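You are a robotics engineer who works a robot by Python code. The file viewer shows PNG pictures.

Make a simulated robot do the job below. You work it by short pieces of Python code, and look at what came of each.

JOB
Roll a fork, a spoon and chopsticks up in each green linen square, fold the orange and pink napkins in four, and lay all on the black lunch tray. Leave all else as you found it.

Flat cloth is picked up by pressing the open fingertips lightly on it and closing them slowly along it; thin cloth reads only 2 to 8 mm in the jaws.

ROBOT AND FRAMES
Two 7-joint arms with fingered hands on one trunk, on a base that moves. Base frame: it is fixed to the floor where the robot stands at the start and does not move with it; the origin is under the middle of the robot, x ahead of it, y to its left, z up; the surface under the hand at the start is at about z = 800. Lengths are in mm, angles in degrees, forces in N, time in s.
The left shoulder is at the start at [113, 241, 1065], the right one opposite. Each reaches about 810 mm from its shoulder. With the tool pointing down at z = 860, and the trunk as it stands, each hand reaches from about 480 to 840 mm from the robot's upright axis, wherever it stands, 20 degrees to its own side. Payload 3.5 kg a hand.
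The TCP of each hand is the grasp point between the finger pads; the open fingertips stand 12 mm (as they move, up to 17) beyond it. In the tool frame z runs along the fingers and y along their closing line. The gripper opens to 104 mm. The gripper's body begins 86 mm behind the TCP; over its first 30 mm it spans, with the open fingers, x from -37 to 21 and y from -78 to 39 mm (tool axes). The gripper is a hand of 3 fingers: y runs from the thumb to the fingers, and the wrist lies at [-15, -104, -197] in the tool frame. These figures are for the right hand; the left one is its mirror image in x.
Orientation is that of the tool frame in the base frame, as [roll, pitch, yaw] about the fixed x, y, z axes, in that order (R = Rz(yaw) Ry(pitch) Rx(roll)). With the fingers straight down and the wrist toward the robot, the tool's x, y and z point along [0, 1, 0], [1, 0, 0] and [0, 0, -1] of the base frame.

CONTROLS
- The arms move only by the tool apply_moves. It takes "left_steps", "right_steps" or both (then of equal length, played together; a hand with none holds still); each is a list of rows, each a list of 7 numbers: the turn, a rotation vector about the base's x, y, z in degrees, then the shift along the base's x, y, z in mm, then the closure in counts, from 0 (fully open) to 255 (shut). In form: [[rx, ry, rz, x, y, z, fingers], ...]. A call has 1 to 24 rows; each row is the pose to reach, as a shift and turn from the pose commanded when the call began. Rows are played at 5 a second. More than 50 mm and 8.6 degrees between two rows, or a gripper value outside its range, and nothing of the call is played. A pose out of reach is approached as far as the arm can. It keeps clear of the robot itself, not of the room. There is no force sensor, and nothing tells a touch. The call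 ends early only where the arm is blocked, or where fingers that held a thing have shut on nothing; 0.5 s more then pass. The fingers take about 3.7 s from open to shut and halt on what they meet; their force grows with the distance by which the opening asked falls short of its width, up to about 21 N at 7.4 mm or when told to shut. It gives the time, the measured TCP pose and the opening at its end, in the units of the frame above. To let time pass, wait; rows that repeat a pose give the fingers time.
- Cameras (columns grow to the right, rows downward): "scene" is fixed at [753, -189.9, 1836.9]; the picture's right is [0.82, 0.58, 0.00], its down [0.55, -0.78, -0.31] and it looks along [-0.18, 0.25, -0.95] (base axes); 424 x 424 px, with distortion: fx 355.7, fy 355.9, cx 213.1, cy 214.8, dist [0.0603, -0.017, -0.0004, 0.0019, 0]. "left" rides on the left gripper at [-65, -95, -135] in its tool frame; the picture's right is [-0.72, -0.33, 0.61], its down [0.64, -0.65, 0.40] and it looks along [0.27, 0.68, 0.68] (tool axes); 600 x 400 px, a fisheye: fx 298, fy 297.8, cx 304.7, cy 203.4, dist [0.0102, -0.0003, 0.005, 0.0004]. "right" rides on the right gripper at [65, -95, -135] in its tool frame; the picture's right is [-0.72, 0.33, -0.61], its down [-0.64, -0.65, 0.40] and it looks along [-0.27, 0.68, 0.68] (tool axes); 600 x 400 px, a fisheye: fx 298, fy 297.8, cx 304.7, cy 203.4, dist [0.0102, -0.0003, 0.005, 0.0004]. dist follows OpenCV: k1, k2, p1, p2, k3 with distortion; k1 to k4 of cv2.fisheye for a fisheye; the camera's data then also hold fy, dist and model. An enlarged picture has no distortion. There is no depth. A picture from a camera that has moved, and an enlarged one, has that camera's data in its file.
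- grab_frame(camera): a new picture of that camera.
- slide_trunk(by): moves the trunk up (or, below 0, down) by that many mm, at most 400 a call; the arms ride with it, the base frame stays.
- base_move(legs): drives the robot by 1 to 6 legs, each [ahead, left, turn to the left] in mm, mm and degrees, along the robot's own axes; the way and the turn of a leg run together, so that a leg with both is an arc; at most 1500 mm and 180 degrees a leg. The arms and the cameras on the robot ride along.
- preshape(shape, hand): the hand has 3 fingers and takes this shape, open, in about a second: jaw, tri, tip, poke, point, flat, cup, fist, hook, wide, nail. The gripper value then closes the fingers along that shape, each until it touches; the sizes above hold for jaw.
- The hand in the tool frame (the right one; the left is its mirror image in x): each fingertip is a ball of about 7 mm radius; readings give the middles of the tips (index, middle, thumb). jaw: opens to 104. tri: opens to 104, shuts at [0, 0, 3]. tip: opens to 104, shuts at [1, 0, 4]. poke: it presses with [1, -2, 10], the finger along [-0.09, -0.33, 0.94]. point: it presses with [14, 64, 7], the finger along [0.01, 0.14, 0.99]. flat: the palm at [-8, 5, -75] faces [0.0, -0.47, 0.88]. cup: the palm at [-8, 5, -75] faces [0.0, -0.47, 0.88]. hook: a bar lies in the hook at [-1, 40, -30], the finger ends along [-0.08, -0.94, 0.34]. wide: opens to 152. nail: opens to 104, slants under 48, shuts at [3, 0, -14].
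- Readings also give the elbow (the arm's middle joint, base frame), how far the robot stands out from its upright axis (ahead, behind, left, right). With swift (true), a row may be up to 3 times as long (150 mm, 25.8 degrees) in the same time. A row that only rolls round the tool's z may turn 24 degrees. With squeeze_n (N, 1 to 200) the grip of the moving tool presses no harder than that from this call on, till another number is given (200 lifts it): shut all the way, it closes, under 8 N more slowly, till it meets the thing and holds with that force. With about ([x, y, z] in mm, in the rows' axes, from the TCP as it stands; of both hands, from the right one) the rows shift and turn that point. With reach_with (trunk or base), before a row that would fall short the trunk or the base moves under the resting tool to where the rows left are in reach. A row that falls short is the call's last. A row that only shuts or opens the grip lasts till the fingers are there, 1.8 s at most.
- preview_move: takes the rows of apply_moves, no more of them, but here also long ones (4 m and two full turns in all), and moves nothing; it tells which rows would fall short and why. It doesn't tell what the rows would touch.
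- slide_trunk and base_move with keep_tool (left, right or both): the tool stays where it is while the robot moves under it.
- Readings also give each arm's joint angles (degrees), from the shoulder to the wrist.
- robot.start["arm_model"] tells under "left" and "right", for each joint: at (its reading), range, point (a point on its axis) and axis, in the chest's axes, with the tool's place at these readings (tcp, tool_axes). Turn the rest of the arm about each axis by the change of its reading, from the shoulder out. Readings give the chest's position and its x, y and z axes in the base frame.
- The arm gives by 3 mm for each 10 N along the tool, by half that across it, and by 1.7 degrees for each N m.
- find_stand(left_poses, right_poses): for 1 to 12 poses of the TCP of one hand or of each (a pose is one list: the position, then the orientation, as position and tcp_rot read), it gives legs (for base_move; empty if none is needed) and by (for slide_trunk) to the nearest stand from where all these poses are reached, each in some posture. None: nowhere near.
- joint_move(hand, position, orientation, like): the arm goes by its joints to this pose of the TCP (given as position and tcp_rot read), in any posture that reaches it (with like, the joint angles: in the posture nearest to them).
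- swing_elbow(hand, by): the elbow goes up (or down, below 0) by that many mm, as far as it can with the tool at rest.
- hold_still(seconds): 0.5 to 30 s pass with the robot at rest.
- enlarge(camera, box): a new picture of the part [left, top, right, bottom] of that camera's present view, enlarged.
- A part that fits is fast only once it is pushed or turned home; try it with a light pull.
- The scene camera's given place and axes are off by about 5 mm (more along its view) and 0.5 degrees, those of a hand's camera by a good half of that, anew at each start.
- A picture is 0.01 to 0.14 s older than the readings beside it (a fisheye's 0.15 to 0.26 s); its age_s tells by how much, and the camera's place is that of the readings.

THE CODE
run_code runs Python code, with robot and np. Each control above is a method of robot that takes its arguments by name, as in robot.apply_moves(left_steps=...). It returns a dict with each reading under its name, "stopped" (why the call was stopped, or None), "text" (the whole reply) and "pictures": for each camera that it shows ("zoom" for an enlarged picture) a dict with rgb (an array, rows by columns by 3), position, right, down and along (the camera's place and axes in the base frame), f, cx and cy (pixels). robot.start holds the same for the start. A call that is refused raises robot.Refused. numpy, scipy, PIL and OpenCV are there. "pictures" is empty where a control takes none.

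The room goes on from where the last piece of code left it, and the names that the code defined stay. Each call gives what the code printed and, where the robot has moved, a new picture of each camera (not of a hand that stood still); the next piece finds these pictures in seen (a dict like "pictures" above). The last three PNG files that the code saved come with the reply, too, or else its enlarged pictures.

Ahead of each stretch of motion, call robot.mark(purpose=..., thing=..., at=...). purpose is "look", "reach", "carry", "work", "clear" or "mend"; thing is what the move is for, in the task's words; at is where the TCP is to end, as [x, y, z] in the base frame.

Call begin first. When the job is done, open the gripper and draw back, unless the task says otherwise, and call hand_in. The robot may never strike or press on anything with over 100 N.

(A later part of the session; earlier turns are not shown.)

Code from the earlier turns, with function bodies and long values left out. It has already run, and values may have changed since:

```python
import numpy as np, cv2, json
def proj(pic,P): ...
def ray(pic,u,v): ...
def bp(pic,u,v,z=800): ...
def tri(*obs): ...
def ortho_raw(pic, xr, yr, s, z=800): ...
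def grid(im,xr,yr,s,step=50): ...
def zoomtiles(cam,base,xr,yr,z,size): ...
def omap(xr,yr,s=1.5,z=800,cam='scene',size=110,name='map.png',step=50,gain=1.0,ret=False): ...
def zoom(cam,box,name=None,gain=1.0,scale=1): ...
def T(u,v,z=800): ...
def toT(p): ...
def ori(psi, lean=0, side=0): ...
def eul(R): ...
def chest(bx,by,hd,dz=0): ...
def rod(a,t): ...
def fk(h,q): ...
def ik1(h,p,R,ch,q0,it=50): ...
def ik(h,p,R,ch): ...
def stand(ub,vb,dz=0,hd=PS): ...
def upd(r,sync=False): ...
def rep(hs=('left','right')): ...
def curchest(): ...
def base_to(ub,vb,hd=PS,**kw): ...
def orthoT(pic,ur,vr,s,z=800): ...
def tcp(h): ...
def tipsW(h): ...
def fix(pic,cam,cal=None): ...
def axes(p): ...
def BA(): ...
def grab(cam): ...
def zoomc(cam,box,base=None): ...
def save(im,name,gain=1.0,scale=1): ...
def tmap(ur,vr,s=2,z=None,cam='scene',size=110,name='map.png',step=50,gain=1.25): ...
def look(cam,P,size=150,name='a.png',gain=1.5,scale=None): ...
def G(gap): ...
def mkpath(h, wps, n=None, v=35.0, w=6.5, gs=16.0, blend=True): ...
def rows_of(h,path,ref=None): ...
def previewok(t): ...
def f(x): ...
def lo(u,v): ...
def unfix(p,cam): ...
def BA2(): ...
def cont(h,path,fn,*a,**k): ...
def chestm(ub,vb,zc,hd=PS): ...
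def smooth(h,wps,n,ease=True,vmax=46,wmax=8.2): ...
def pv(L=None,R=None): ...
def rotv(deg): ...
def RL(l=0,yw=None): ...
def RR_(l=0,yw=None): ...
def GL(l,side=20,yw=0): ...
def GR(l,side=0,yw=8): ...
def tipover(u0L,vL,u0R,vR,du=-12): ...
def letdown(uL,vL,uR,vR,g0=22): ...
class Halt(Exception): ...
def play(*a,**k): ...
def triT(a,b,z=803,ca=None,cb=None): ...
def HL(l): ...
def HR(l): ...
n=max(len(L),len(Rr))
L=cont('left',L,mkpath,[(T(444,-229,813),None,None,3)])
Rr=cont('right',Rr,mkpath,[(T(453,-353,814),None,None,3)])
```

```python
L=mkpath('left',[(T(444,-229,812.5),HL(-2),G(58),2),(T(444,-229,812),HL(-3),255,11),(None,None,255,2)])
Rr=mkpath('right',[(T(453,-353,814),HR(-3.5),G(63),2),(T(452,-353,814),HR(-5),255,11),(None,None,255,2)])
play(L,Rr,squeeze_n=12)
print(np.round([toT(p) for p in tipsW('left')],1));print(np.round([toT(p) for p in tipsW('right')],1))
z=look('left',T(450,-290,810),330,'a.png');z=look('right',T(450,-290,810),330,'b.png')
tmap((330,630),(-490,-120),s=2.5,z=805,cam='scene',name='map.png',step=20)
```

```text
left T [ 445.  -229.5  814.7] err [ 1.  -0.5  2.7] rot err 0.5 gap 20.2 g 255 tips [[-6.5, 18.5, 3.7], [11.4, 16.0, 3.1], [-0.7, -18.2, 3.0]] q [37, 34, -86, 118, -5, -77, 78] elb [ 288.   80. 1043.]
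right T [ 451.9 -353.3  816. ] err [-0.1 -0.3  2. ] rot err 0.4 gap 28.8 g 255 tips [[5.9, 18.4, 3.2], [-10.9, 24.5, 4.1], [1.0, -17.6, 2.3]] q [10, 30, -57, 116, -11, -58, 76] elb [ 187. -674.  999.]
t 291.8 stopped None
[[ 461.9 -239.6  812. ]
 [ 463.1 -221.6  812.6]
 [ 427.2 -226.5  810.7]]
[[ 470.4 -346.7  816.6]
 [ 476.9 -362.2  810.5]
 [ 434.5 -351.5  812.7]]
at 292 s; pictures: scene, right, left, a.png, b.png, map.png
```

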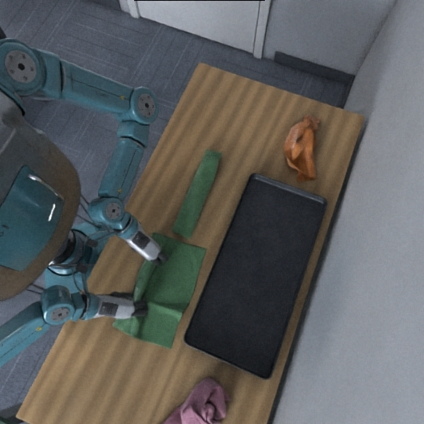

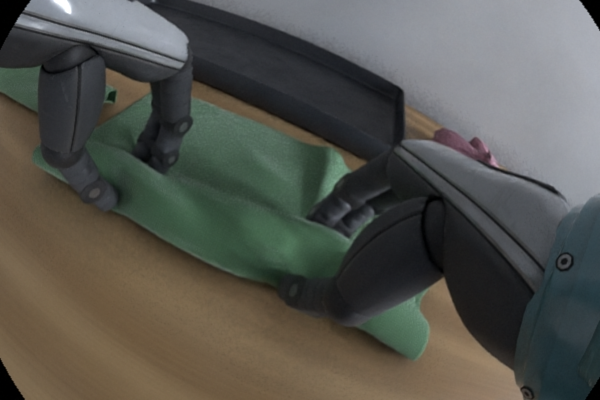

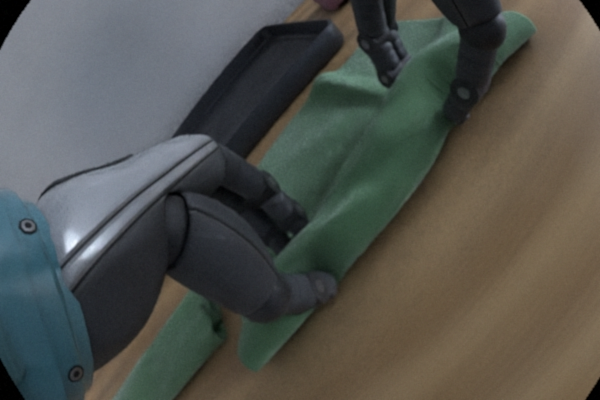

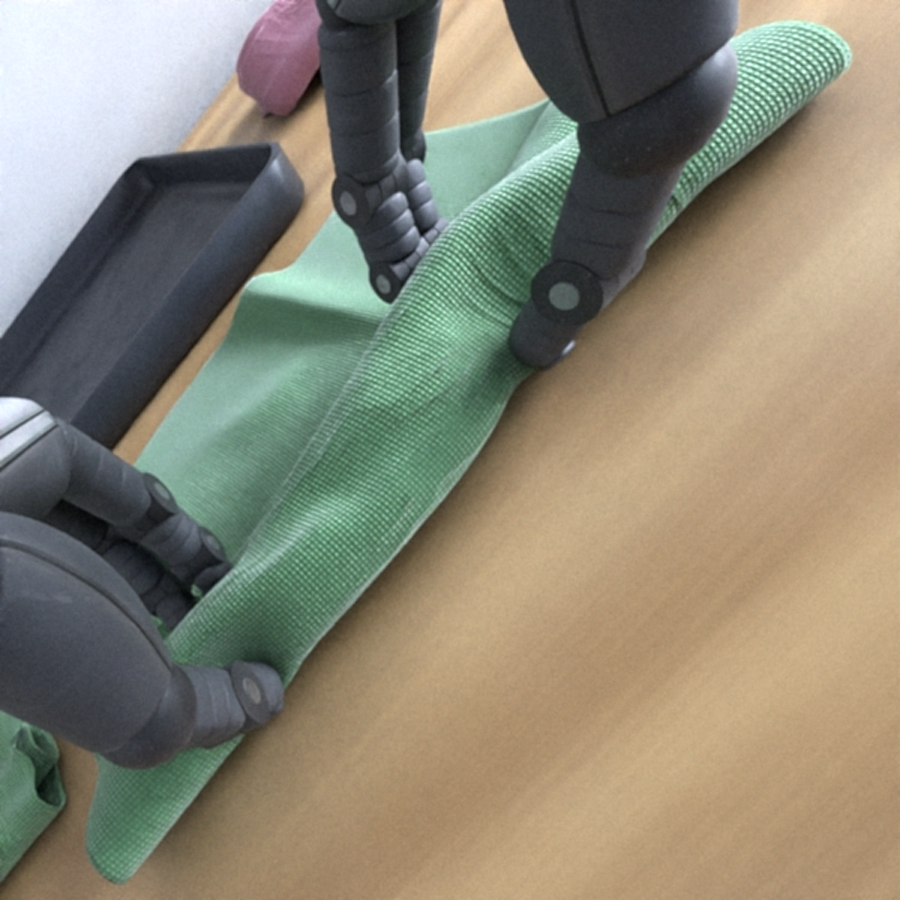

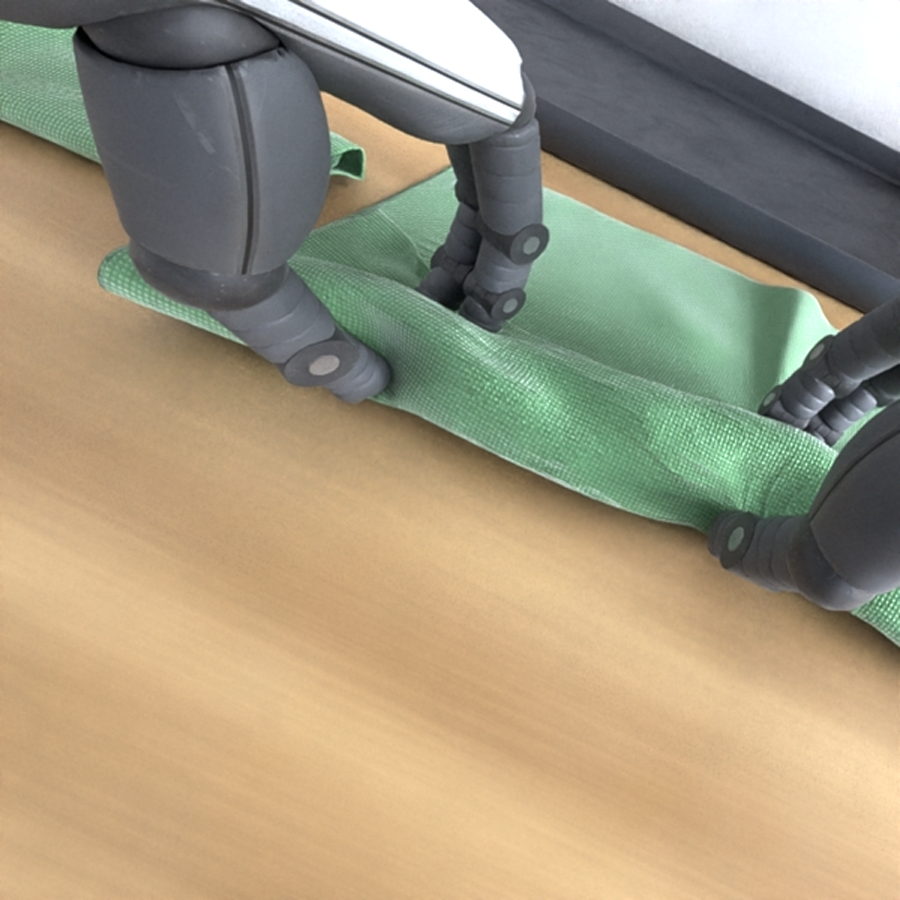

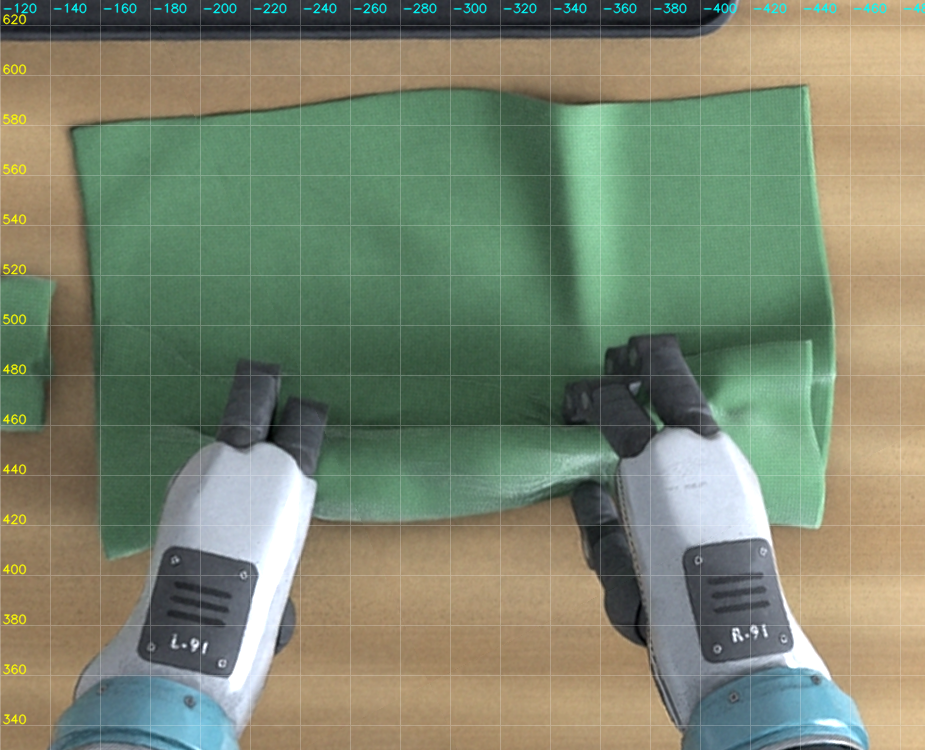

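```python
def tipover2(u0L,vL,u0R,vR,du=-12):
    ls=[5,15,25,35,45,54]; zs_=[817.5,821,824.5,827.5,830,831.5]; us=np.array([0.25,0.45,0.65,0.8,0.92,1])*du
    L=smooth('left',[(T(u0L+u,vL,z-0.5),HL(l),None) for l,z,u in zip(ls,zs_,us)],11)
    Rr=smooth('right',[(T(u0R+u,vR,z+1.5),HR(l),None) for l,z,u in zip(ls,zs_,us)],11)
    n=max(len(L),len(Rr)); L+= [L[-1]]*(n-len(L)); Rr+=[Rr[-1]]*(n-len(Rr))
    return play(L,Rr)
def letdown2(uL,vL,uR,vR,g0=22):
    seq=[(46,g0,6,830.5),(36,37,20,831),(27,51,33,831),(18,64,44,829)]
    L=mkpath('left',[(T(uL+u,vL,z-0.5),HL(l),G(g-4),3) for l,g,u,z in seq])
    Rr=mkpath('right',[(T(uR+u,vR,z+2.5),HR(l),G(g+2),3) for l,g,u,z in seq])
    return play(L,Rr)
tipover2(444,-229,452,-353,du=-12)
z=look('left',T(440,-300,815),330,'a.png');z=look('right',T(440,-280,815),330,'b.png')
tmap((330,630),(-490,-120),s=2.5,z=805,cam='scene',name='map.png',step=20)
```

```text
left T [ 432.3 -229.   831.2] err [ 0.3 -0.   0.2] rot err 0.3 gap 5.8 g 255 tips [[-5.9, 6.7, 3.2], [10.9, 6.7, 3.7], [-1.5, -6.9, 0.9]] q [51, 22, -73, 82, 70, -87, 46] elb [ 363.   24. 1076.]
right T [ 440.  -352.5  833.3] err [0.  0.5 0.3] rot err 0.3 gap 11.9 g 255 tips [[5.8, 11.1, 3.2], [-10.3, 12.9, 2.6], [0.2, -6.3, 1.7]] q [35, 18, -48, 86, 56, -94, 60] elb [ 310. -615. 1026.]
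t 294.5 stopped None
at 295 s; pictures: scene, right, left, a.png, b.png, map.png
```

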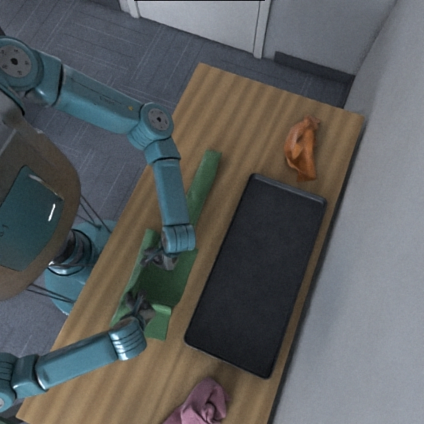

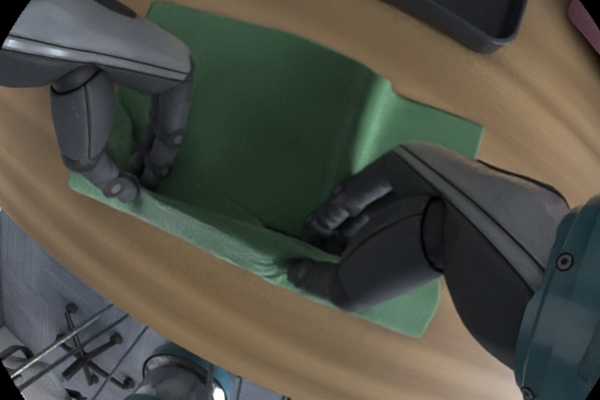

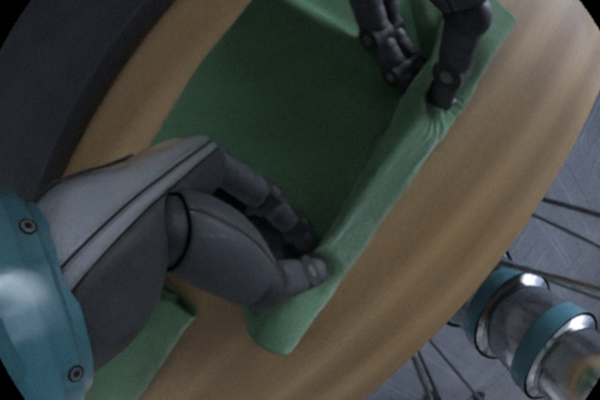

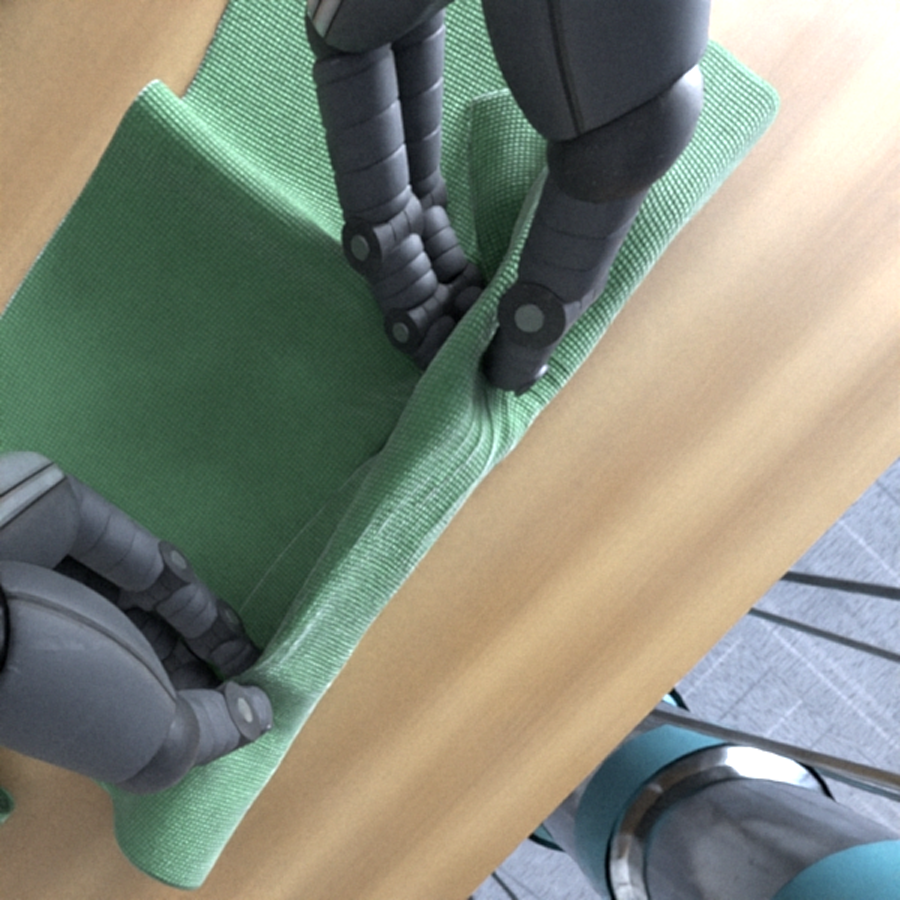

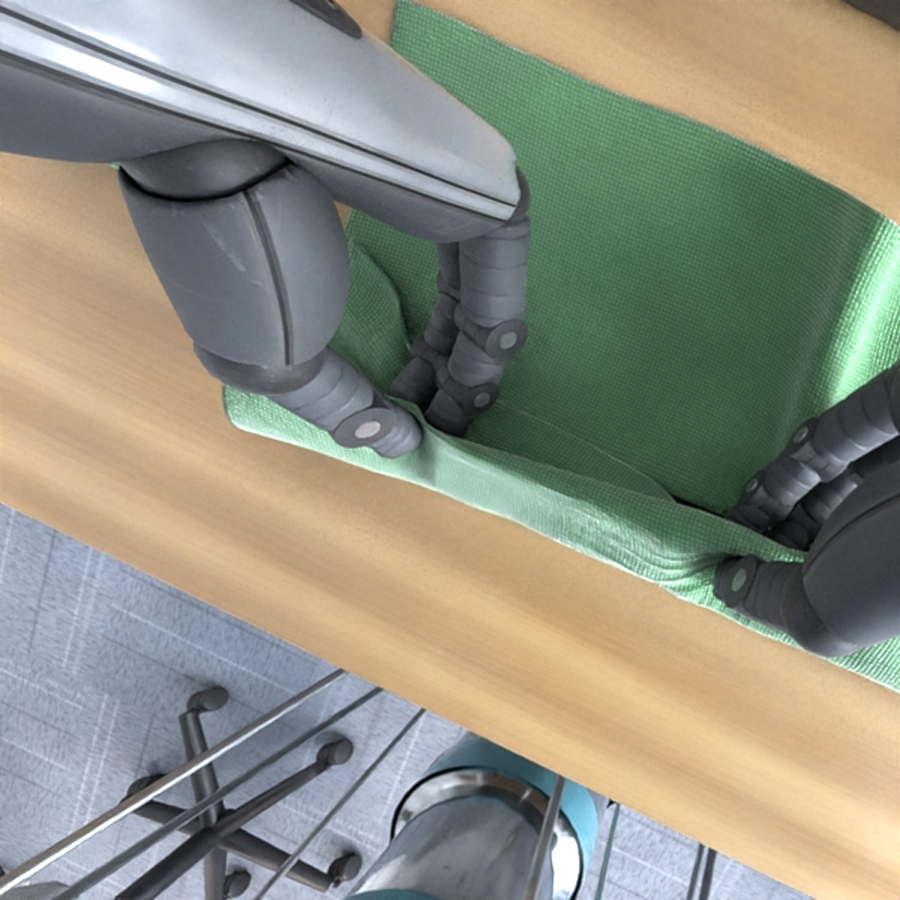

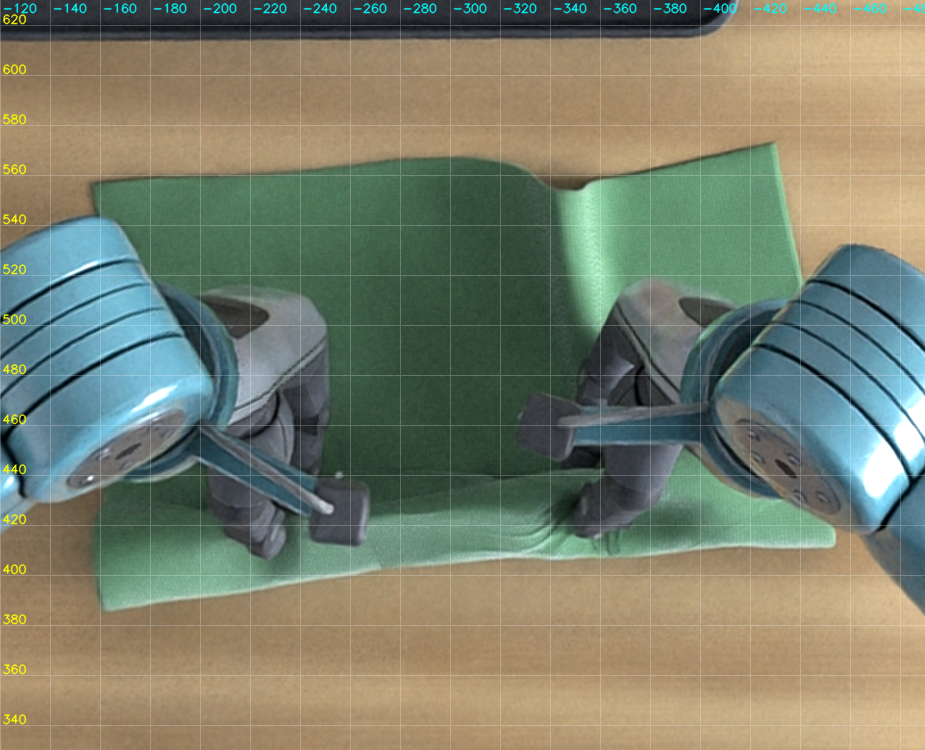

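```python
z=look('left',T(438,-325,810),110,'a.png',gain=1.6);z=look('right',T(438,-320,810),130,'b.png',gain=1.6)
z=look('scene',T(430,-310,810),70,'c.png',gain=1.6)
```

```text
at 295 s; pictures: a.png, b.png, c.png
```

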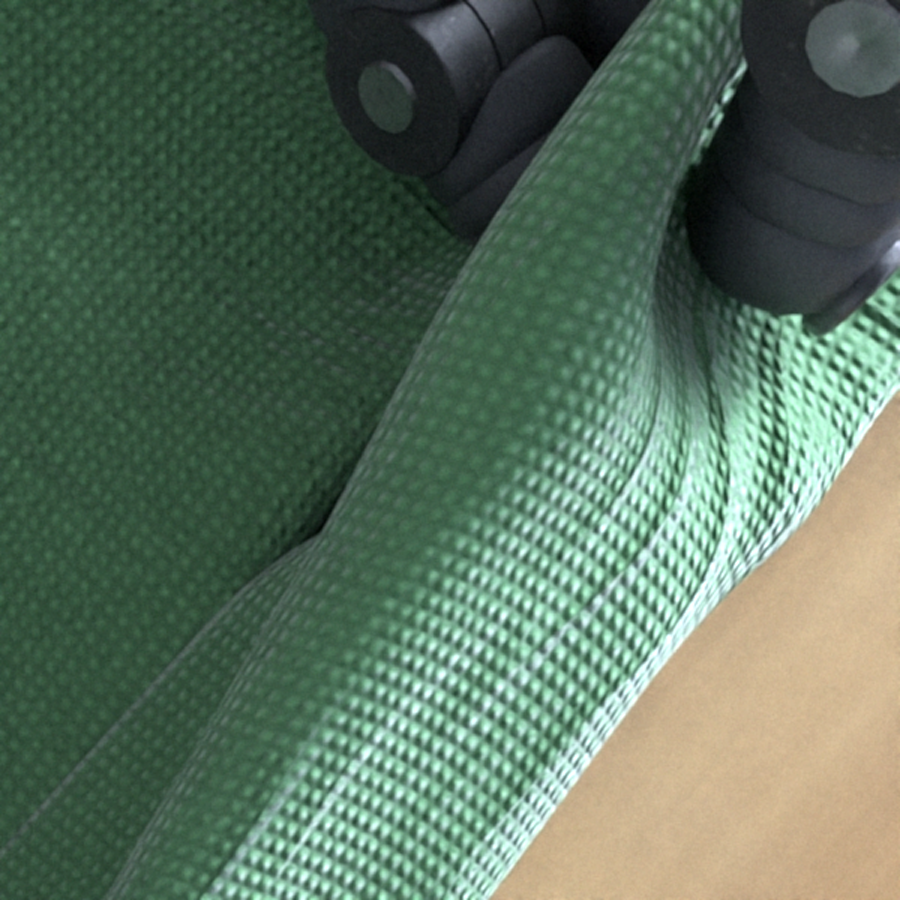

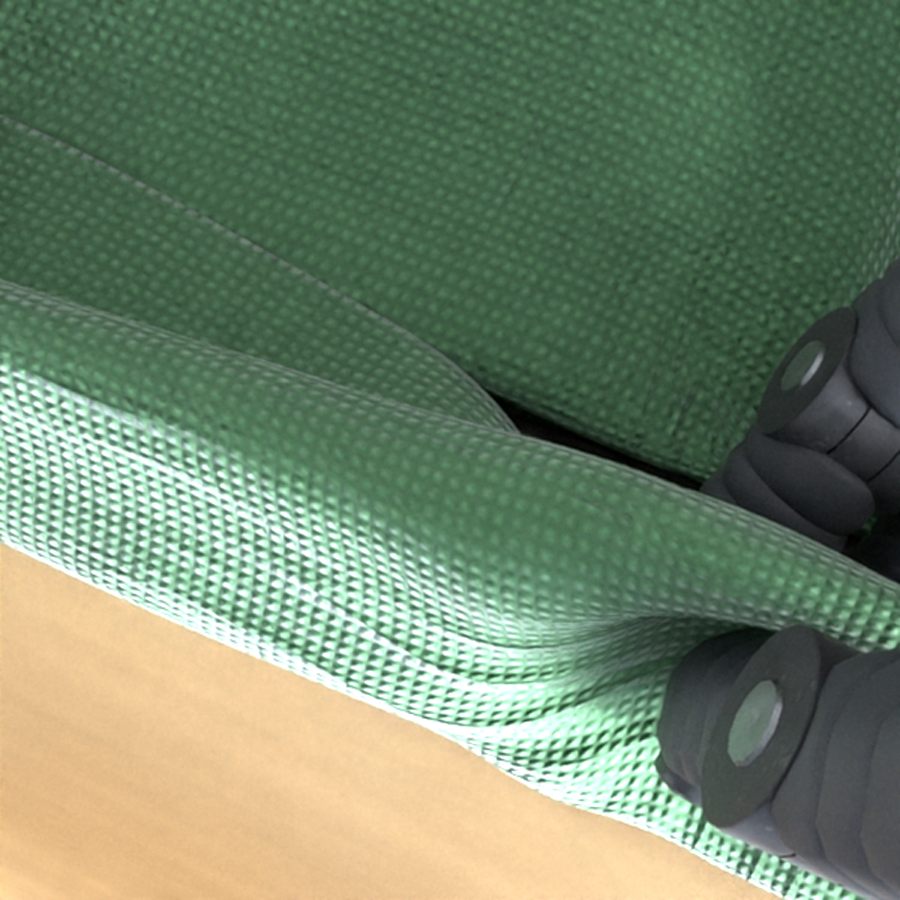

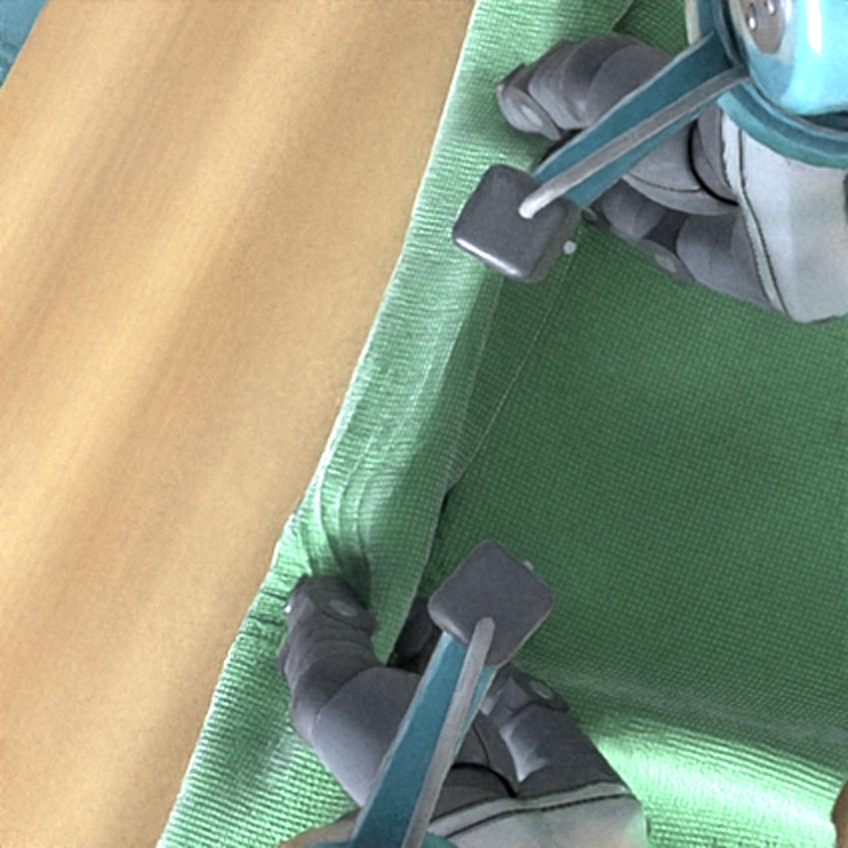

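```python
letdown2(432,-229,440,-353,g0=18)
z=look('left',T(440,-300,815),330,'a.png');z=look('right',T(440,-280,815),330,'b.png')
tmap((330,630),(-490,-120),s=2.5,z=805,cam='scene',name='map.png',step=20)
```

```text
left T [ 475.9 -228.9  828.6] err [-0.1  0.1  0.1] rot err 0.2 gap 58.0 g 108 tips [[-5.5, 36.6, 3.7], [11.1, 36.2, 3.6], [-0.1, -38.0, 3.4]] q [48, 30, -79, 106, 33, -76, 64] elb [ 339.   66. 1075.]
right T [ 483.3 -353.   831.7] err [-0.7 -0.   0.2] rot err 0.3 gap 64.4 g 93 tips [[6.2, 38.9, 2.9], [-10.9, 39.6, 4.6], [0.3, -40.0, 3.4]] q [26, 26, -52, 107, 26, -74, 65] elb [ 267. -654. 1015.]
t 297.9 stopped None
at 298 s; pictures: scene, right, left, a.png, b.png, map.png
```

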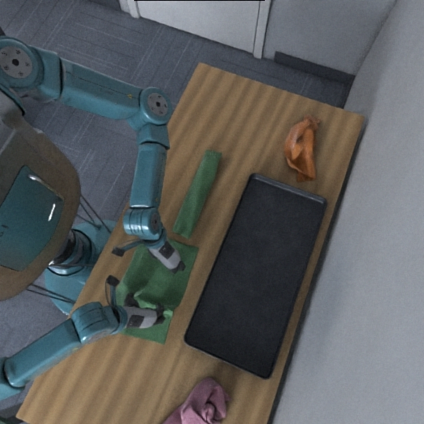

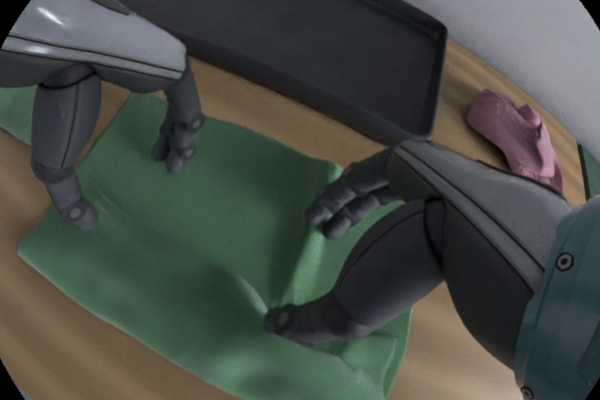

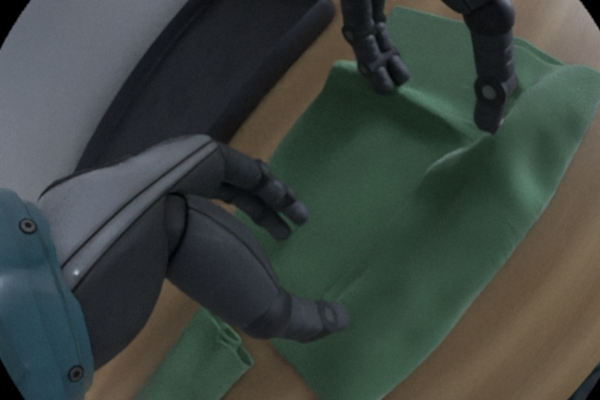

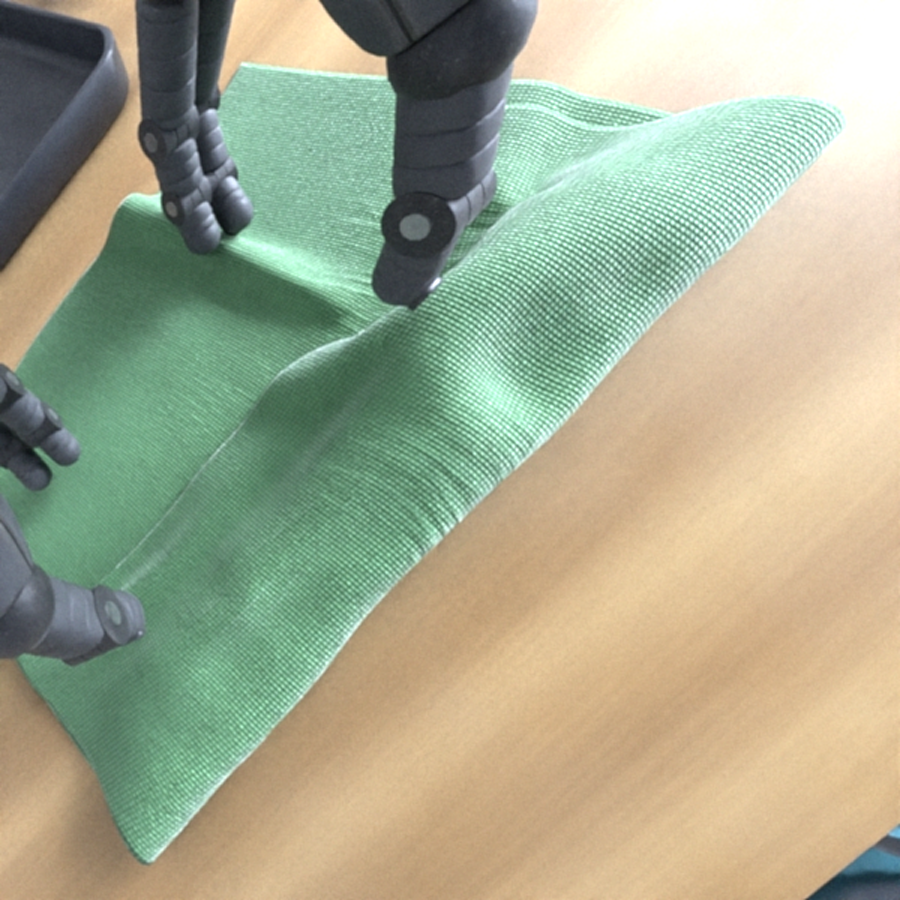

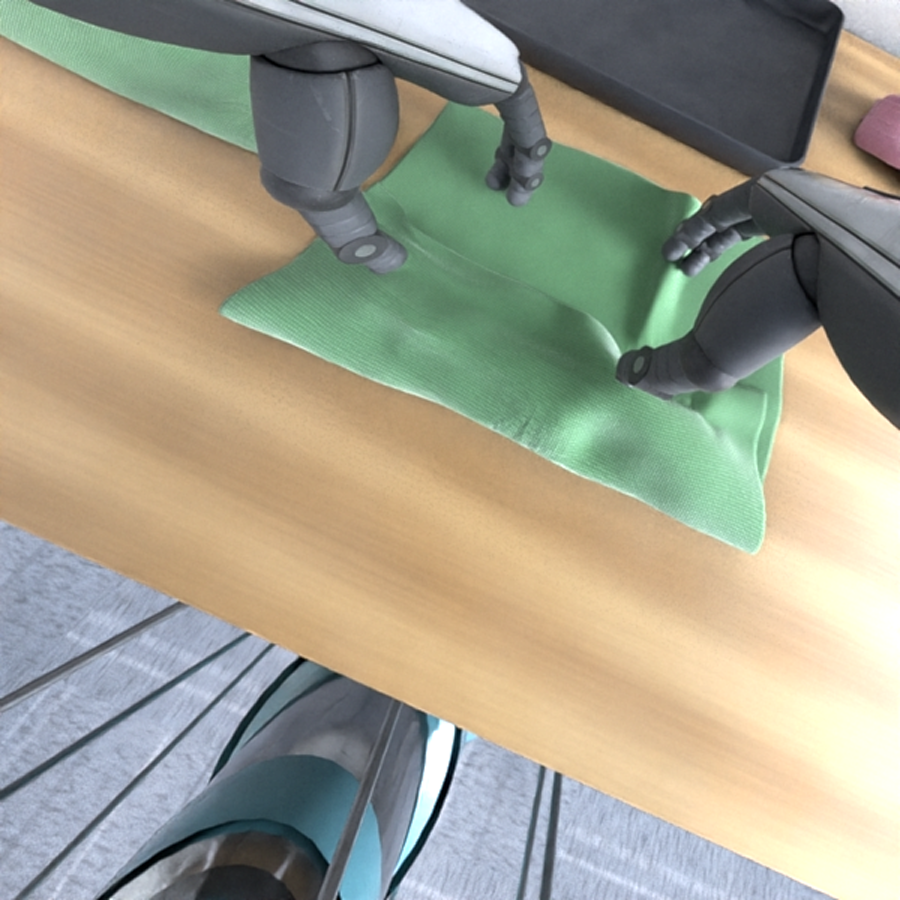

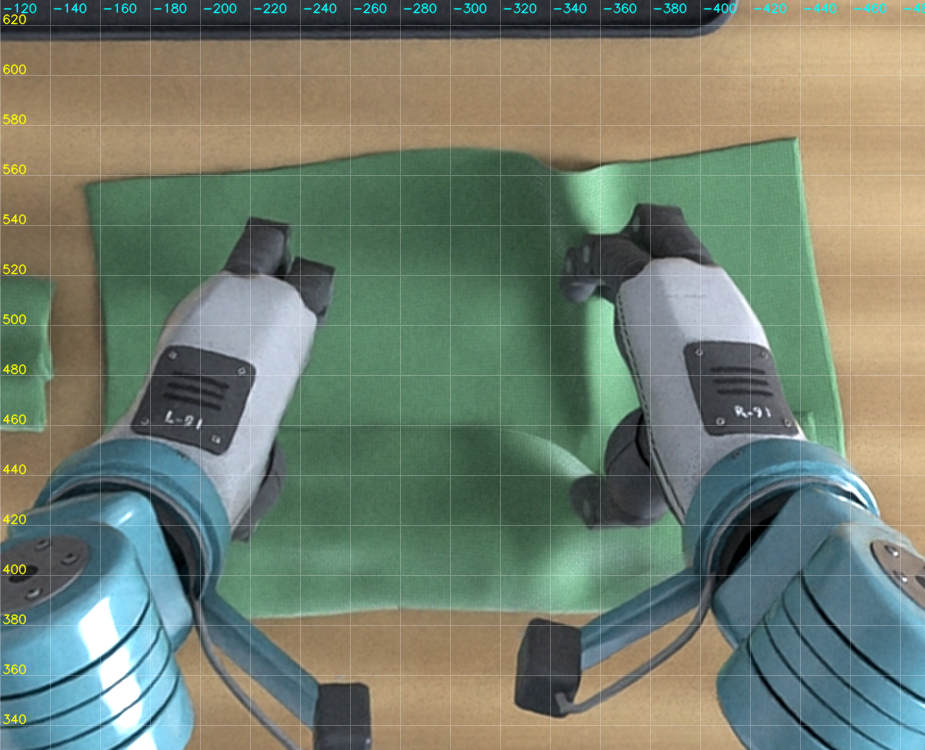

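```python
tmap((350,500),(-480,-130),s=3,z=808,cam='left',size=200,name='a.png',step=20)
tmap((350,500),(-480,-130),s=3,z=808,cam='right',size=200,name='b.png',step=20)
```

```text
at 298 s; pictures: a.png, b.png
```

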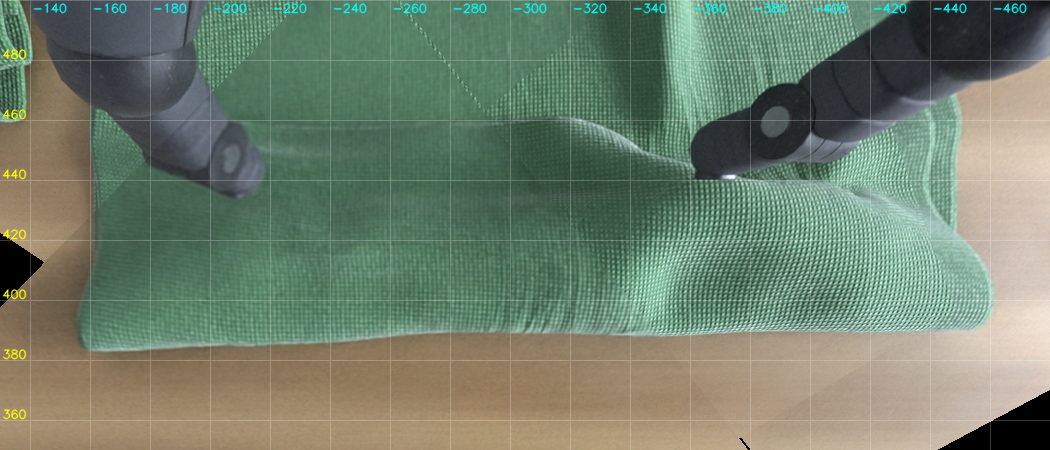

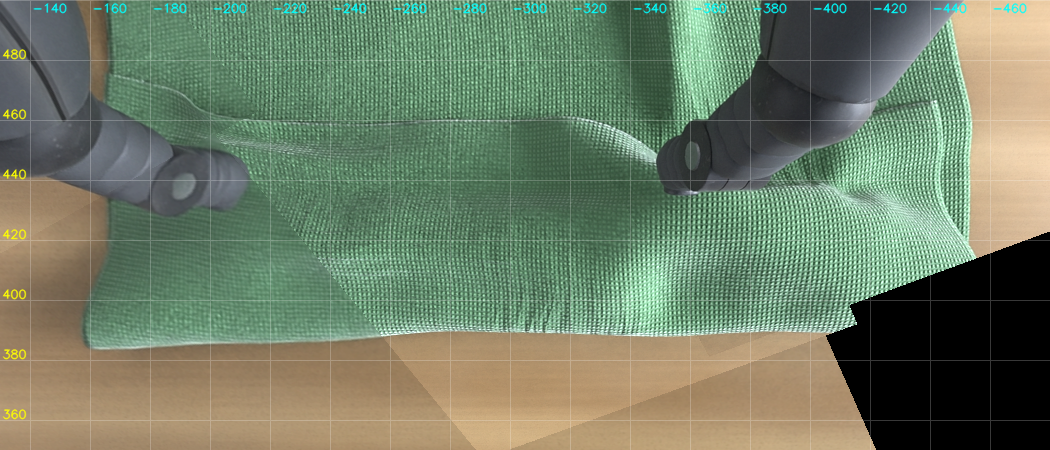

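```python
robot.mark(purpose='reach',thing='green linen square',at=T(395,-175,809).tolist())
L=smooth('left',[(T(462,-218,848),RL(12,11),G(50)),(T(410,-182,846),RL(1,7),G(32)),(T(395,-176,826),RL(-1.5,6),G(29))],11)
Rr=smooth('right',[(T(470,-370,852),GR(12,14,2),G(54)),(T(416,-425,848),GR(1,2,6),G(32)),(T(401,-434,826),RR_(-1.5,6),G(29))],11)
n=max(len(L),len(Rr)); L+= [L[-1]]*(n-len(L)); Rr+=[Rr[-1]]*(n-len(Rr))
L=cont('left',L,mkpath,[(T(395,-176,809.5),None,None,3)]); Rr=cont('right',Rr,mkpath,[(T(401,-434,809.5),None,None,3)])
play(L,Rr)
print(np.round([toT(p) for p in tipsW('left')],1));print(np.round([toT(p) for p in tipsW('right')],1))
z=look('left',T(400,-180,808),200,'a.png');z=look('right',T(405,-430,808),200,'b.png')
```

```text
left T [ 395.  -176.3  812.6] err [-0.  -0.3  3.1] rot err 0.2 gap 29.5 g 184 tips [[-6.2, 21.2, 4.5], [10.9, 21.9, 3.9], [0.1, -22.4, 3.4]] q [32, 43, -88, 127, -10, -80, 85] elb [ 254.  124. 1056.]
right T [ 400.8 -433.2  812.3] err [-0.2  0.8  2.8] rot err 0.4 gap 28.4 g 184 tips [[5.7, 20.8, 3.5], [-11.4, 21.5, 3.7], [0.3, -23.0, 3.2]] q [13, 41, -66, 126, -12, -75, 69] elb [ 192. -720. 1028.]
t 301.3 stopped None
[[ 415.5 -184.7  808.7]
 [ 418.  -167.8  809.3]
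 [ 372.8 -173.8  808.6]]
[[ 420.9 -425.3  809.3]
 [ 423.4 -442.2  809. ]
 [ 377.9 -435.3  808.6]]
at 302 s; pictures: scene, right, left, a.png, b.png
```

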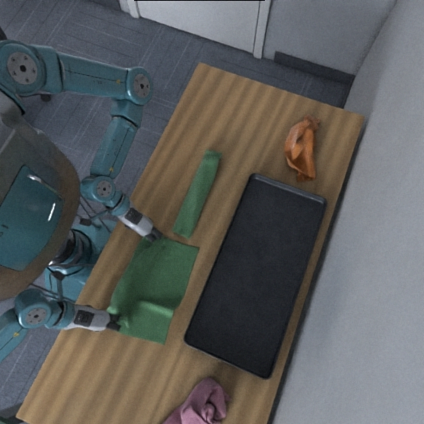

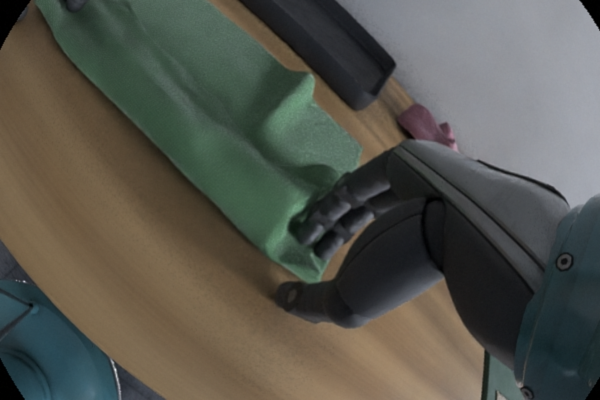

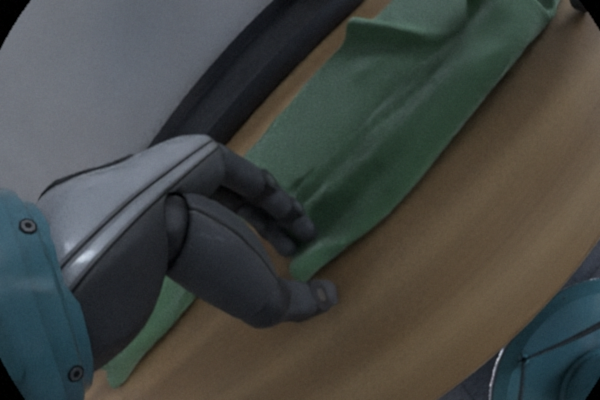

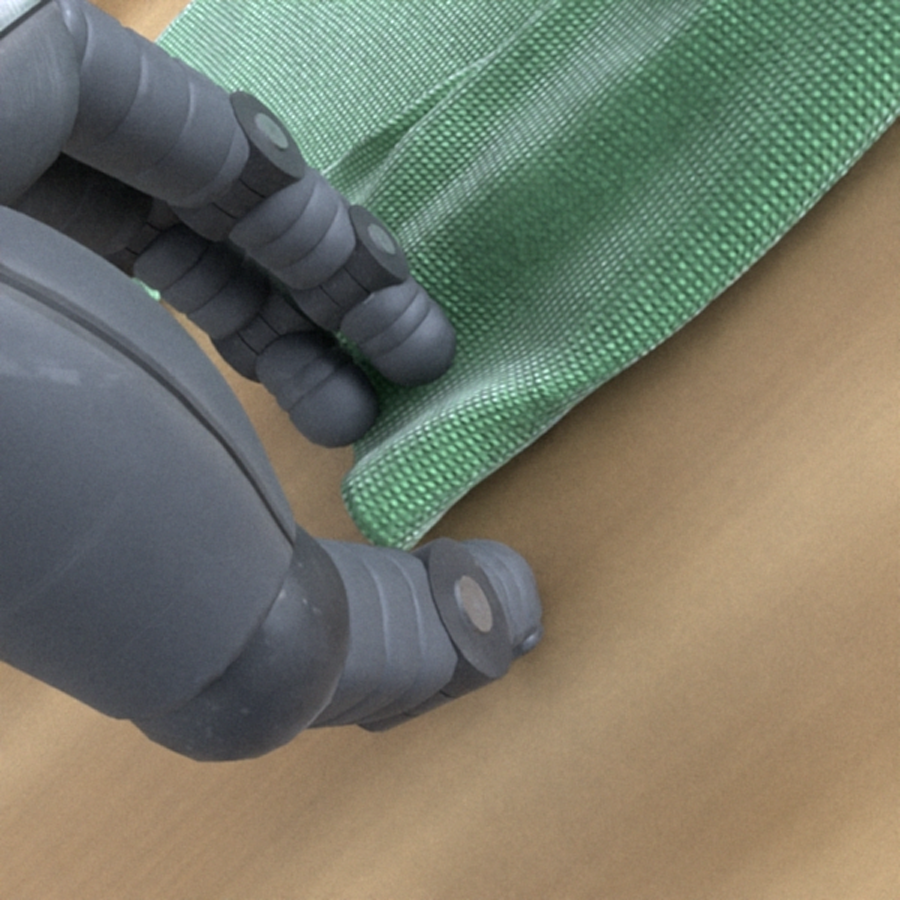

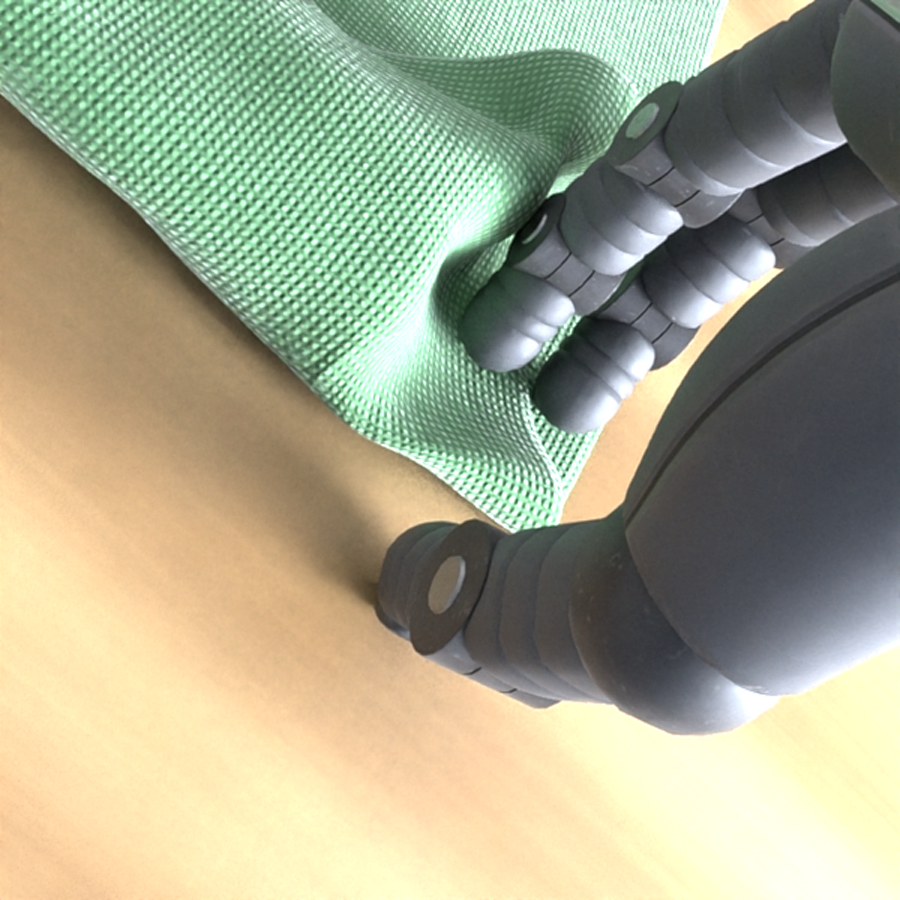

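```python
L=mkpath('left',[(T(404,-178,809),None,255,9),(None,None,255,2)])
Rr=mkpath('right',[(T(410,-434,809),None,255,9),(None,None,255,2)])
play(L,Rr,squeeze_n=17)
z=look('left',T(405,-180,808),200,'a.png');z=look('right',T(410,-430,808),200,'b.png')
tmap((330,630),(-490,-120),s=2.5,z=805,cam='scene',name='map.png',step=20)
```

```text
left T [ 403.4 -178.7  811.7] err [-0.6 -0.7  2.7] rot err 0.3 gap 6.5 g 255 tips [[-5.9, 9.2, 3.6], [11.1, 5.8, 0.7], [-1.3, -3.4, 1.4]] q [33, 43, -89, 126, -9, -79, 85] elb [ 262.  121. 1057.]
right T [ 409.7 -434.1  811.3] err [-0.3 -0.1  2.3] rot err 0.4 gap 4.7 g 255 tips [[6.8, 8.1, 3.1], [-10.9, 4.6, 2.1], [0.7, -4.3, 1.3]] q [14, 40, -65, 126, -11, -75, 68] elb [ 196. -719. 1027.]
t 304.2 stopped None
at 304 s; pictures: scene, right, left, a.png, b.png, map.png
```

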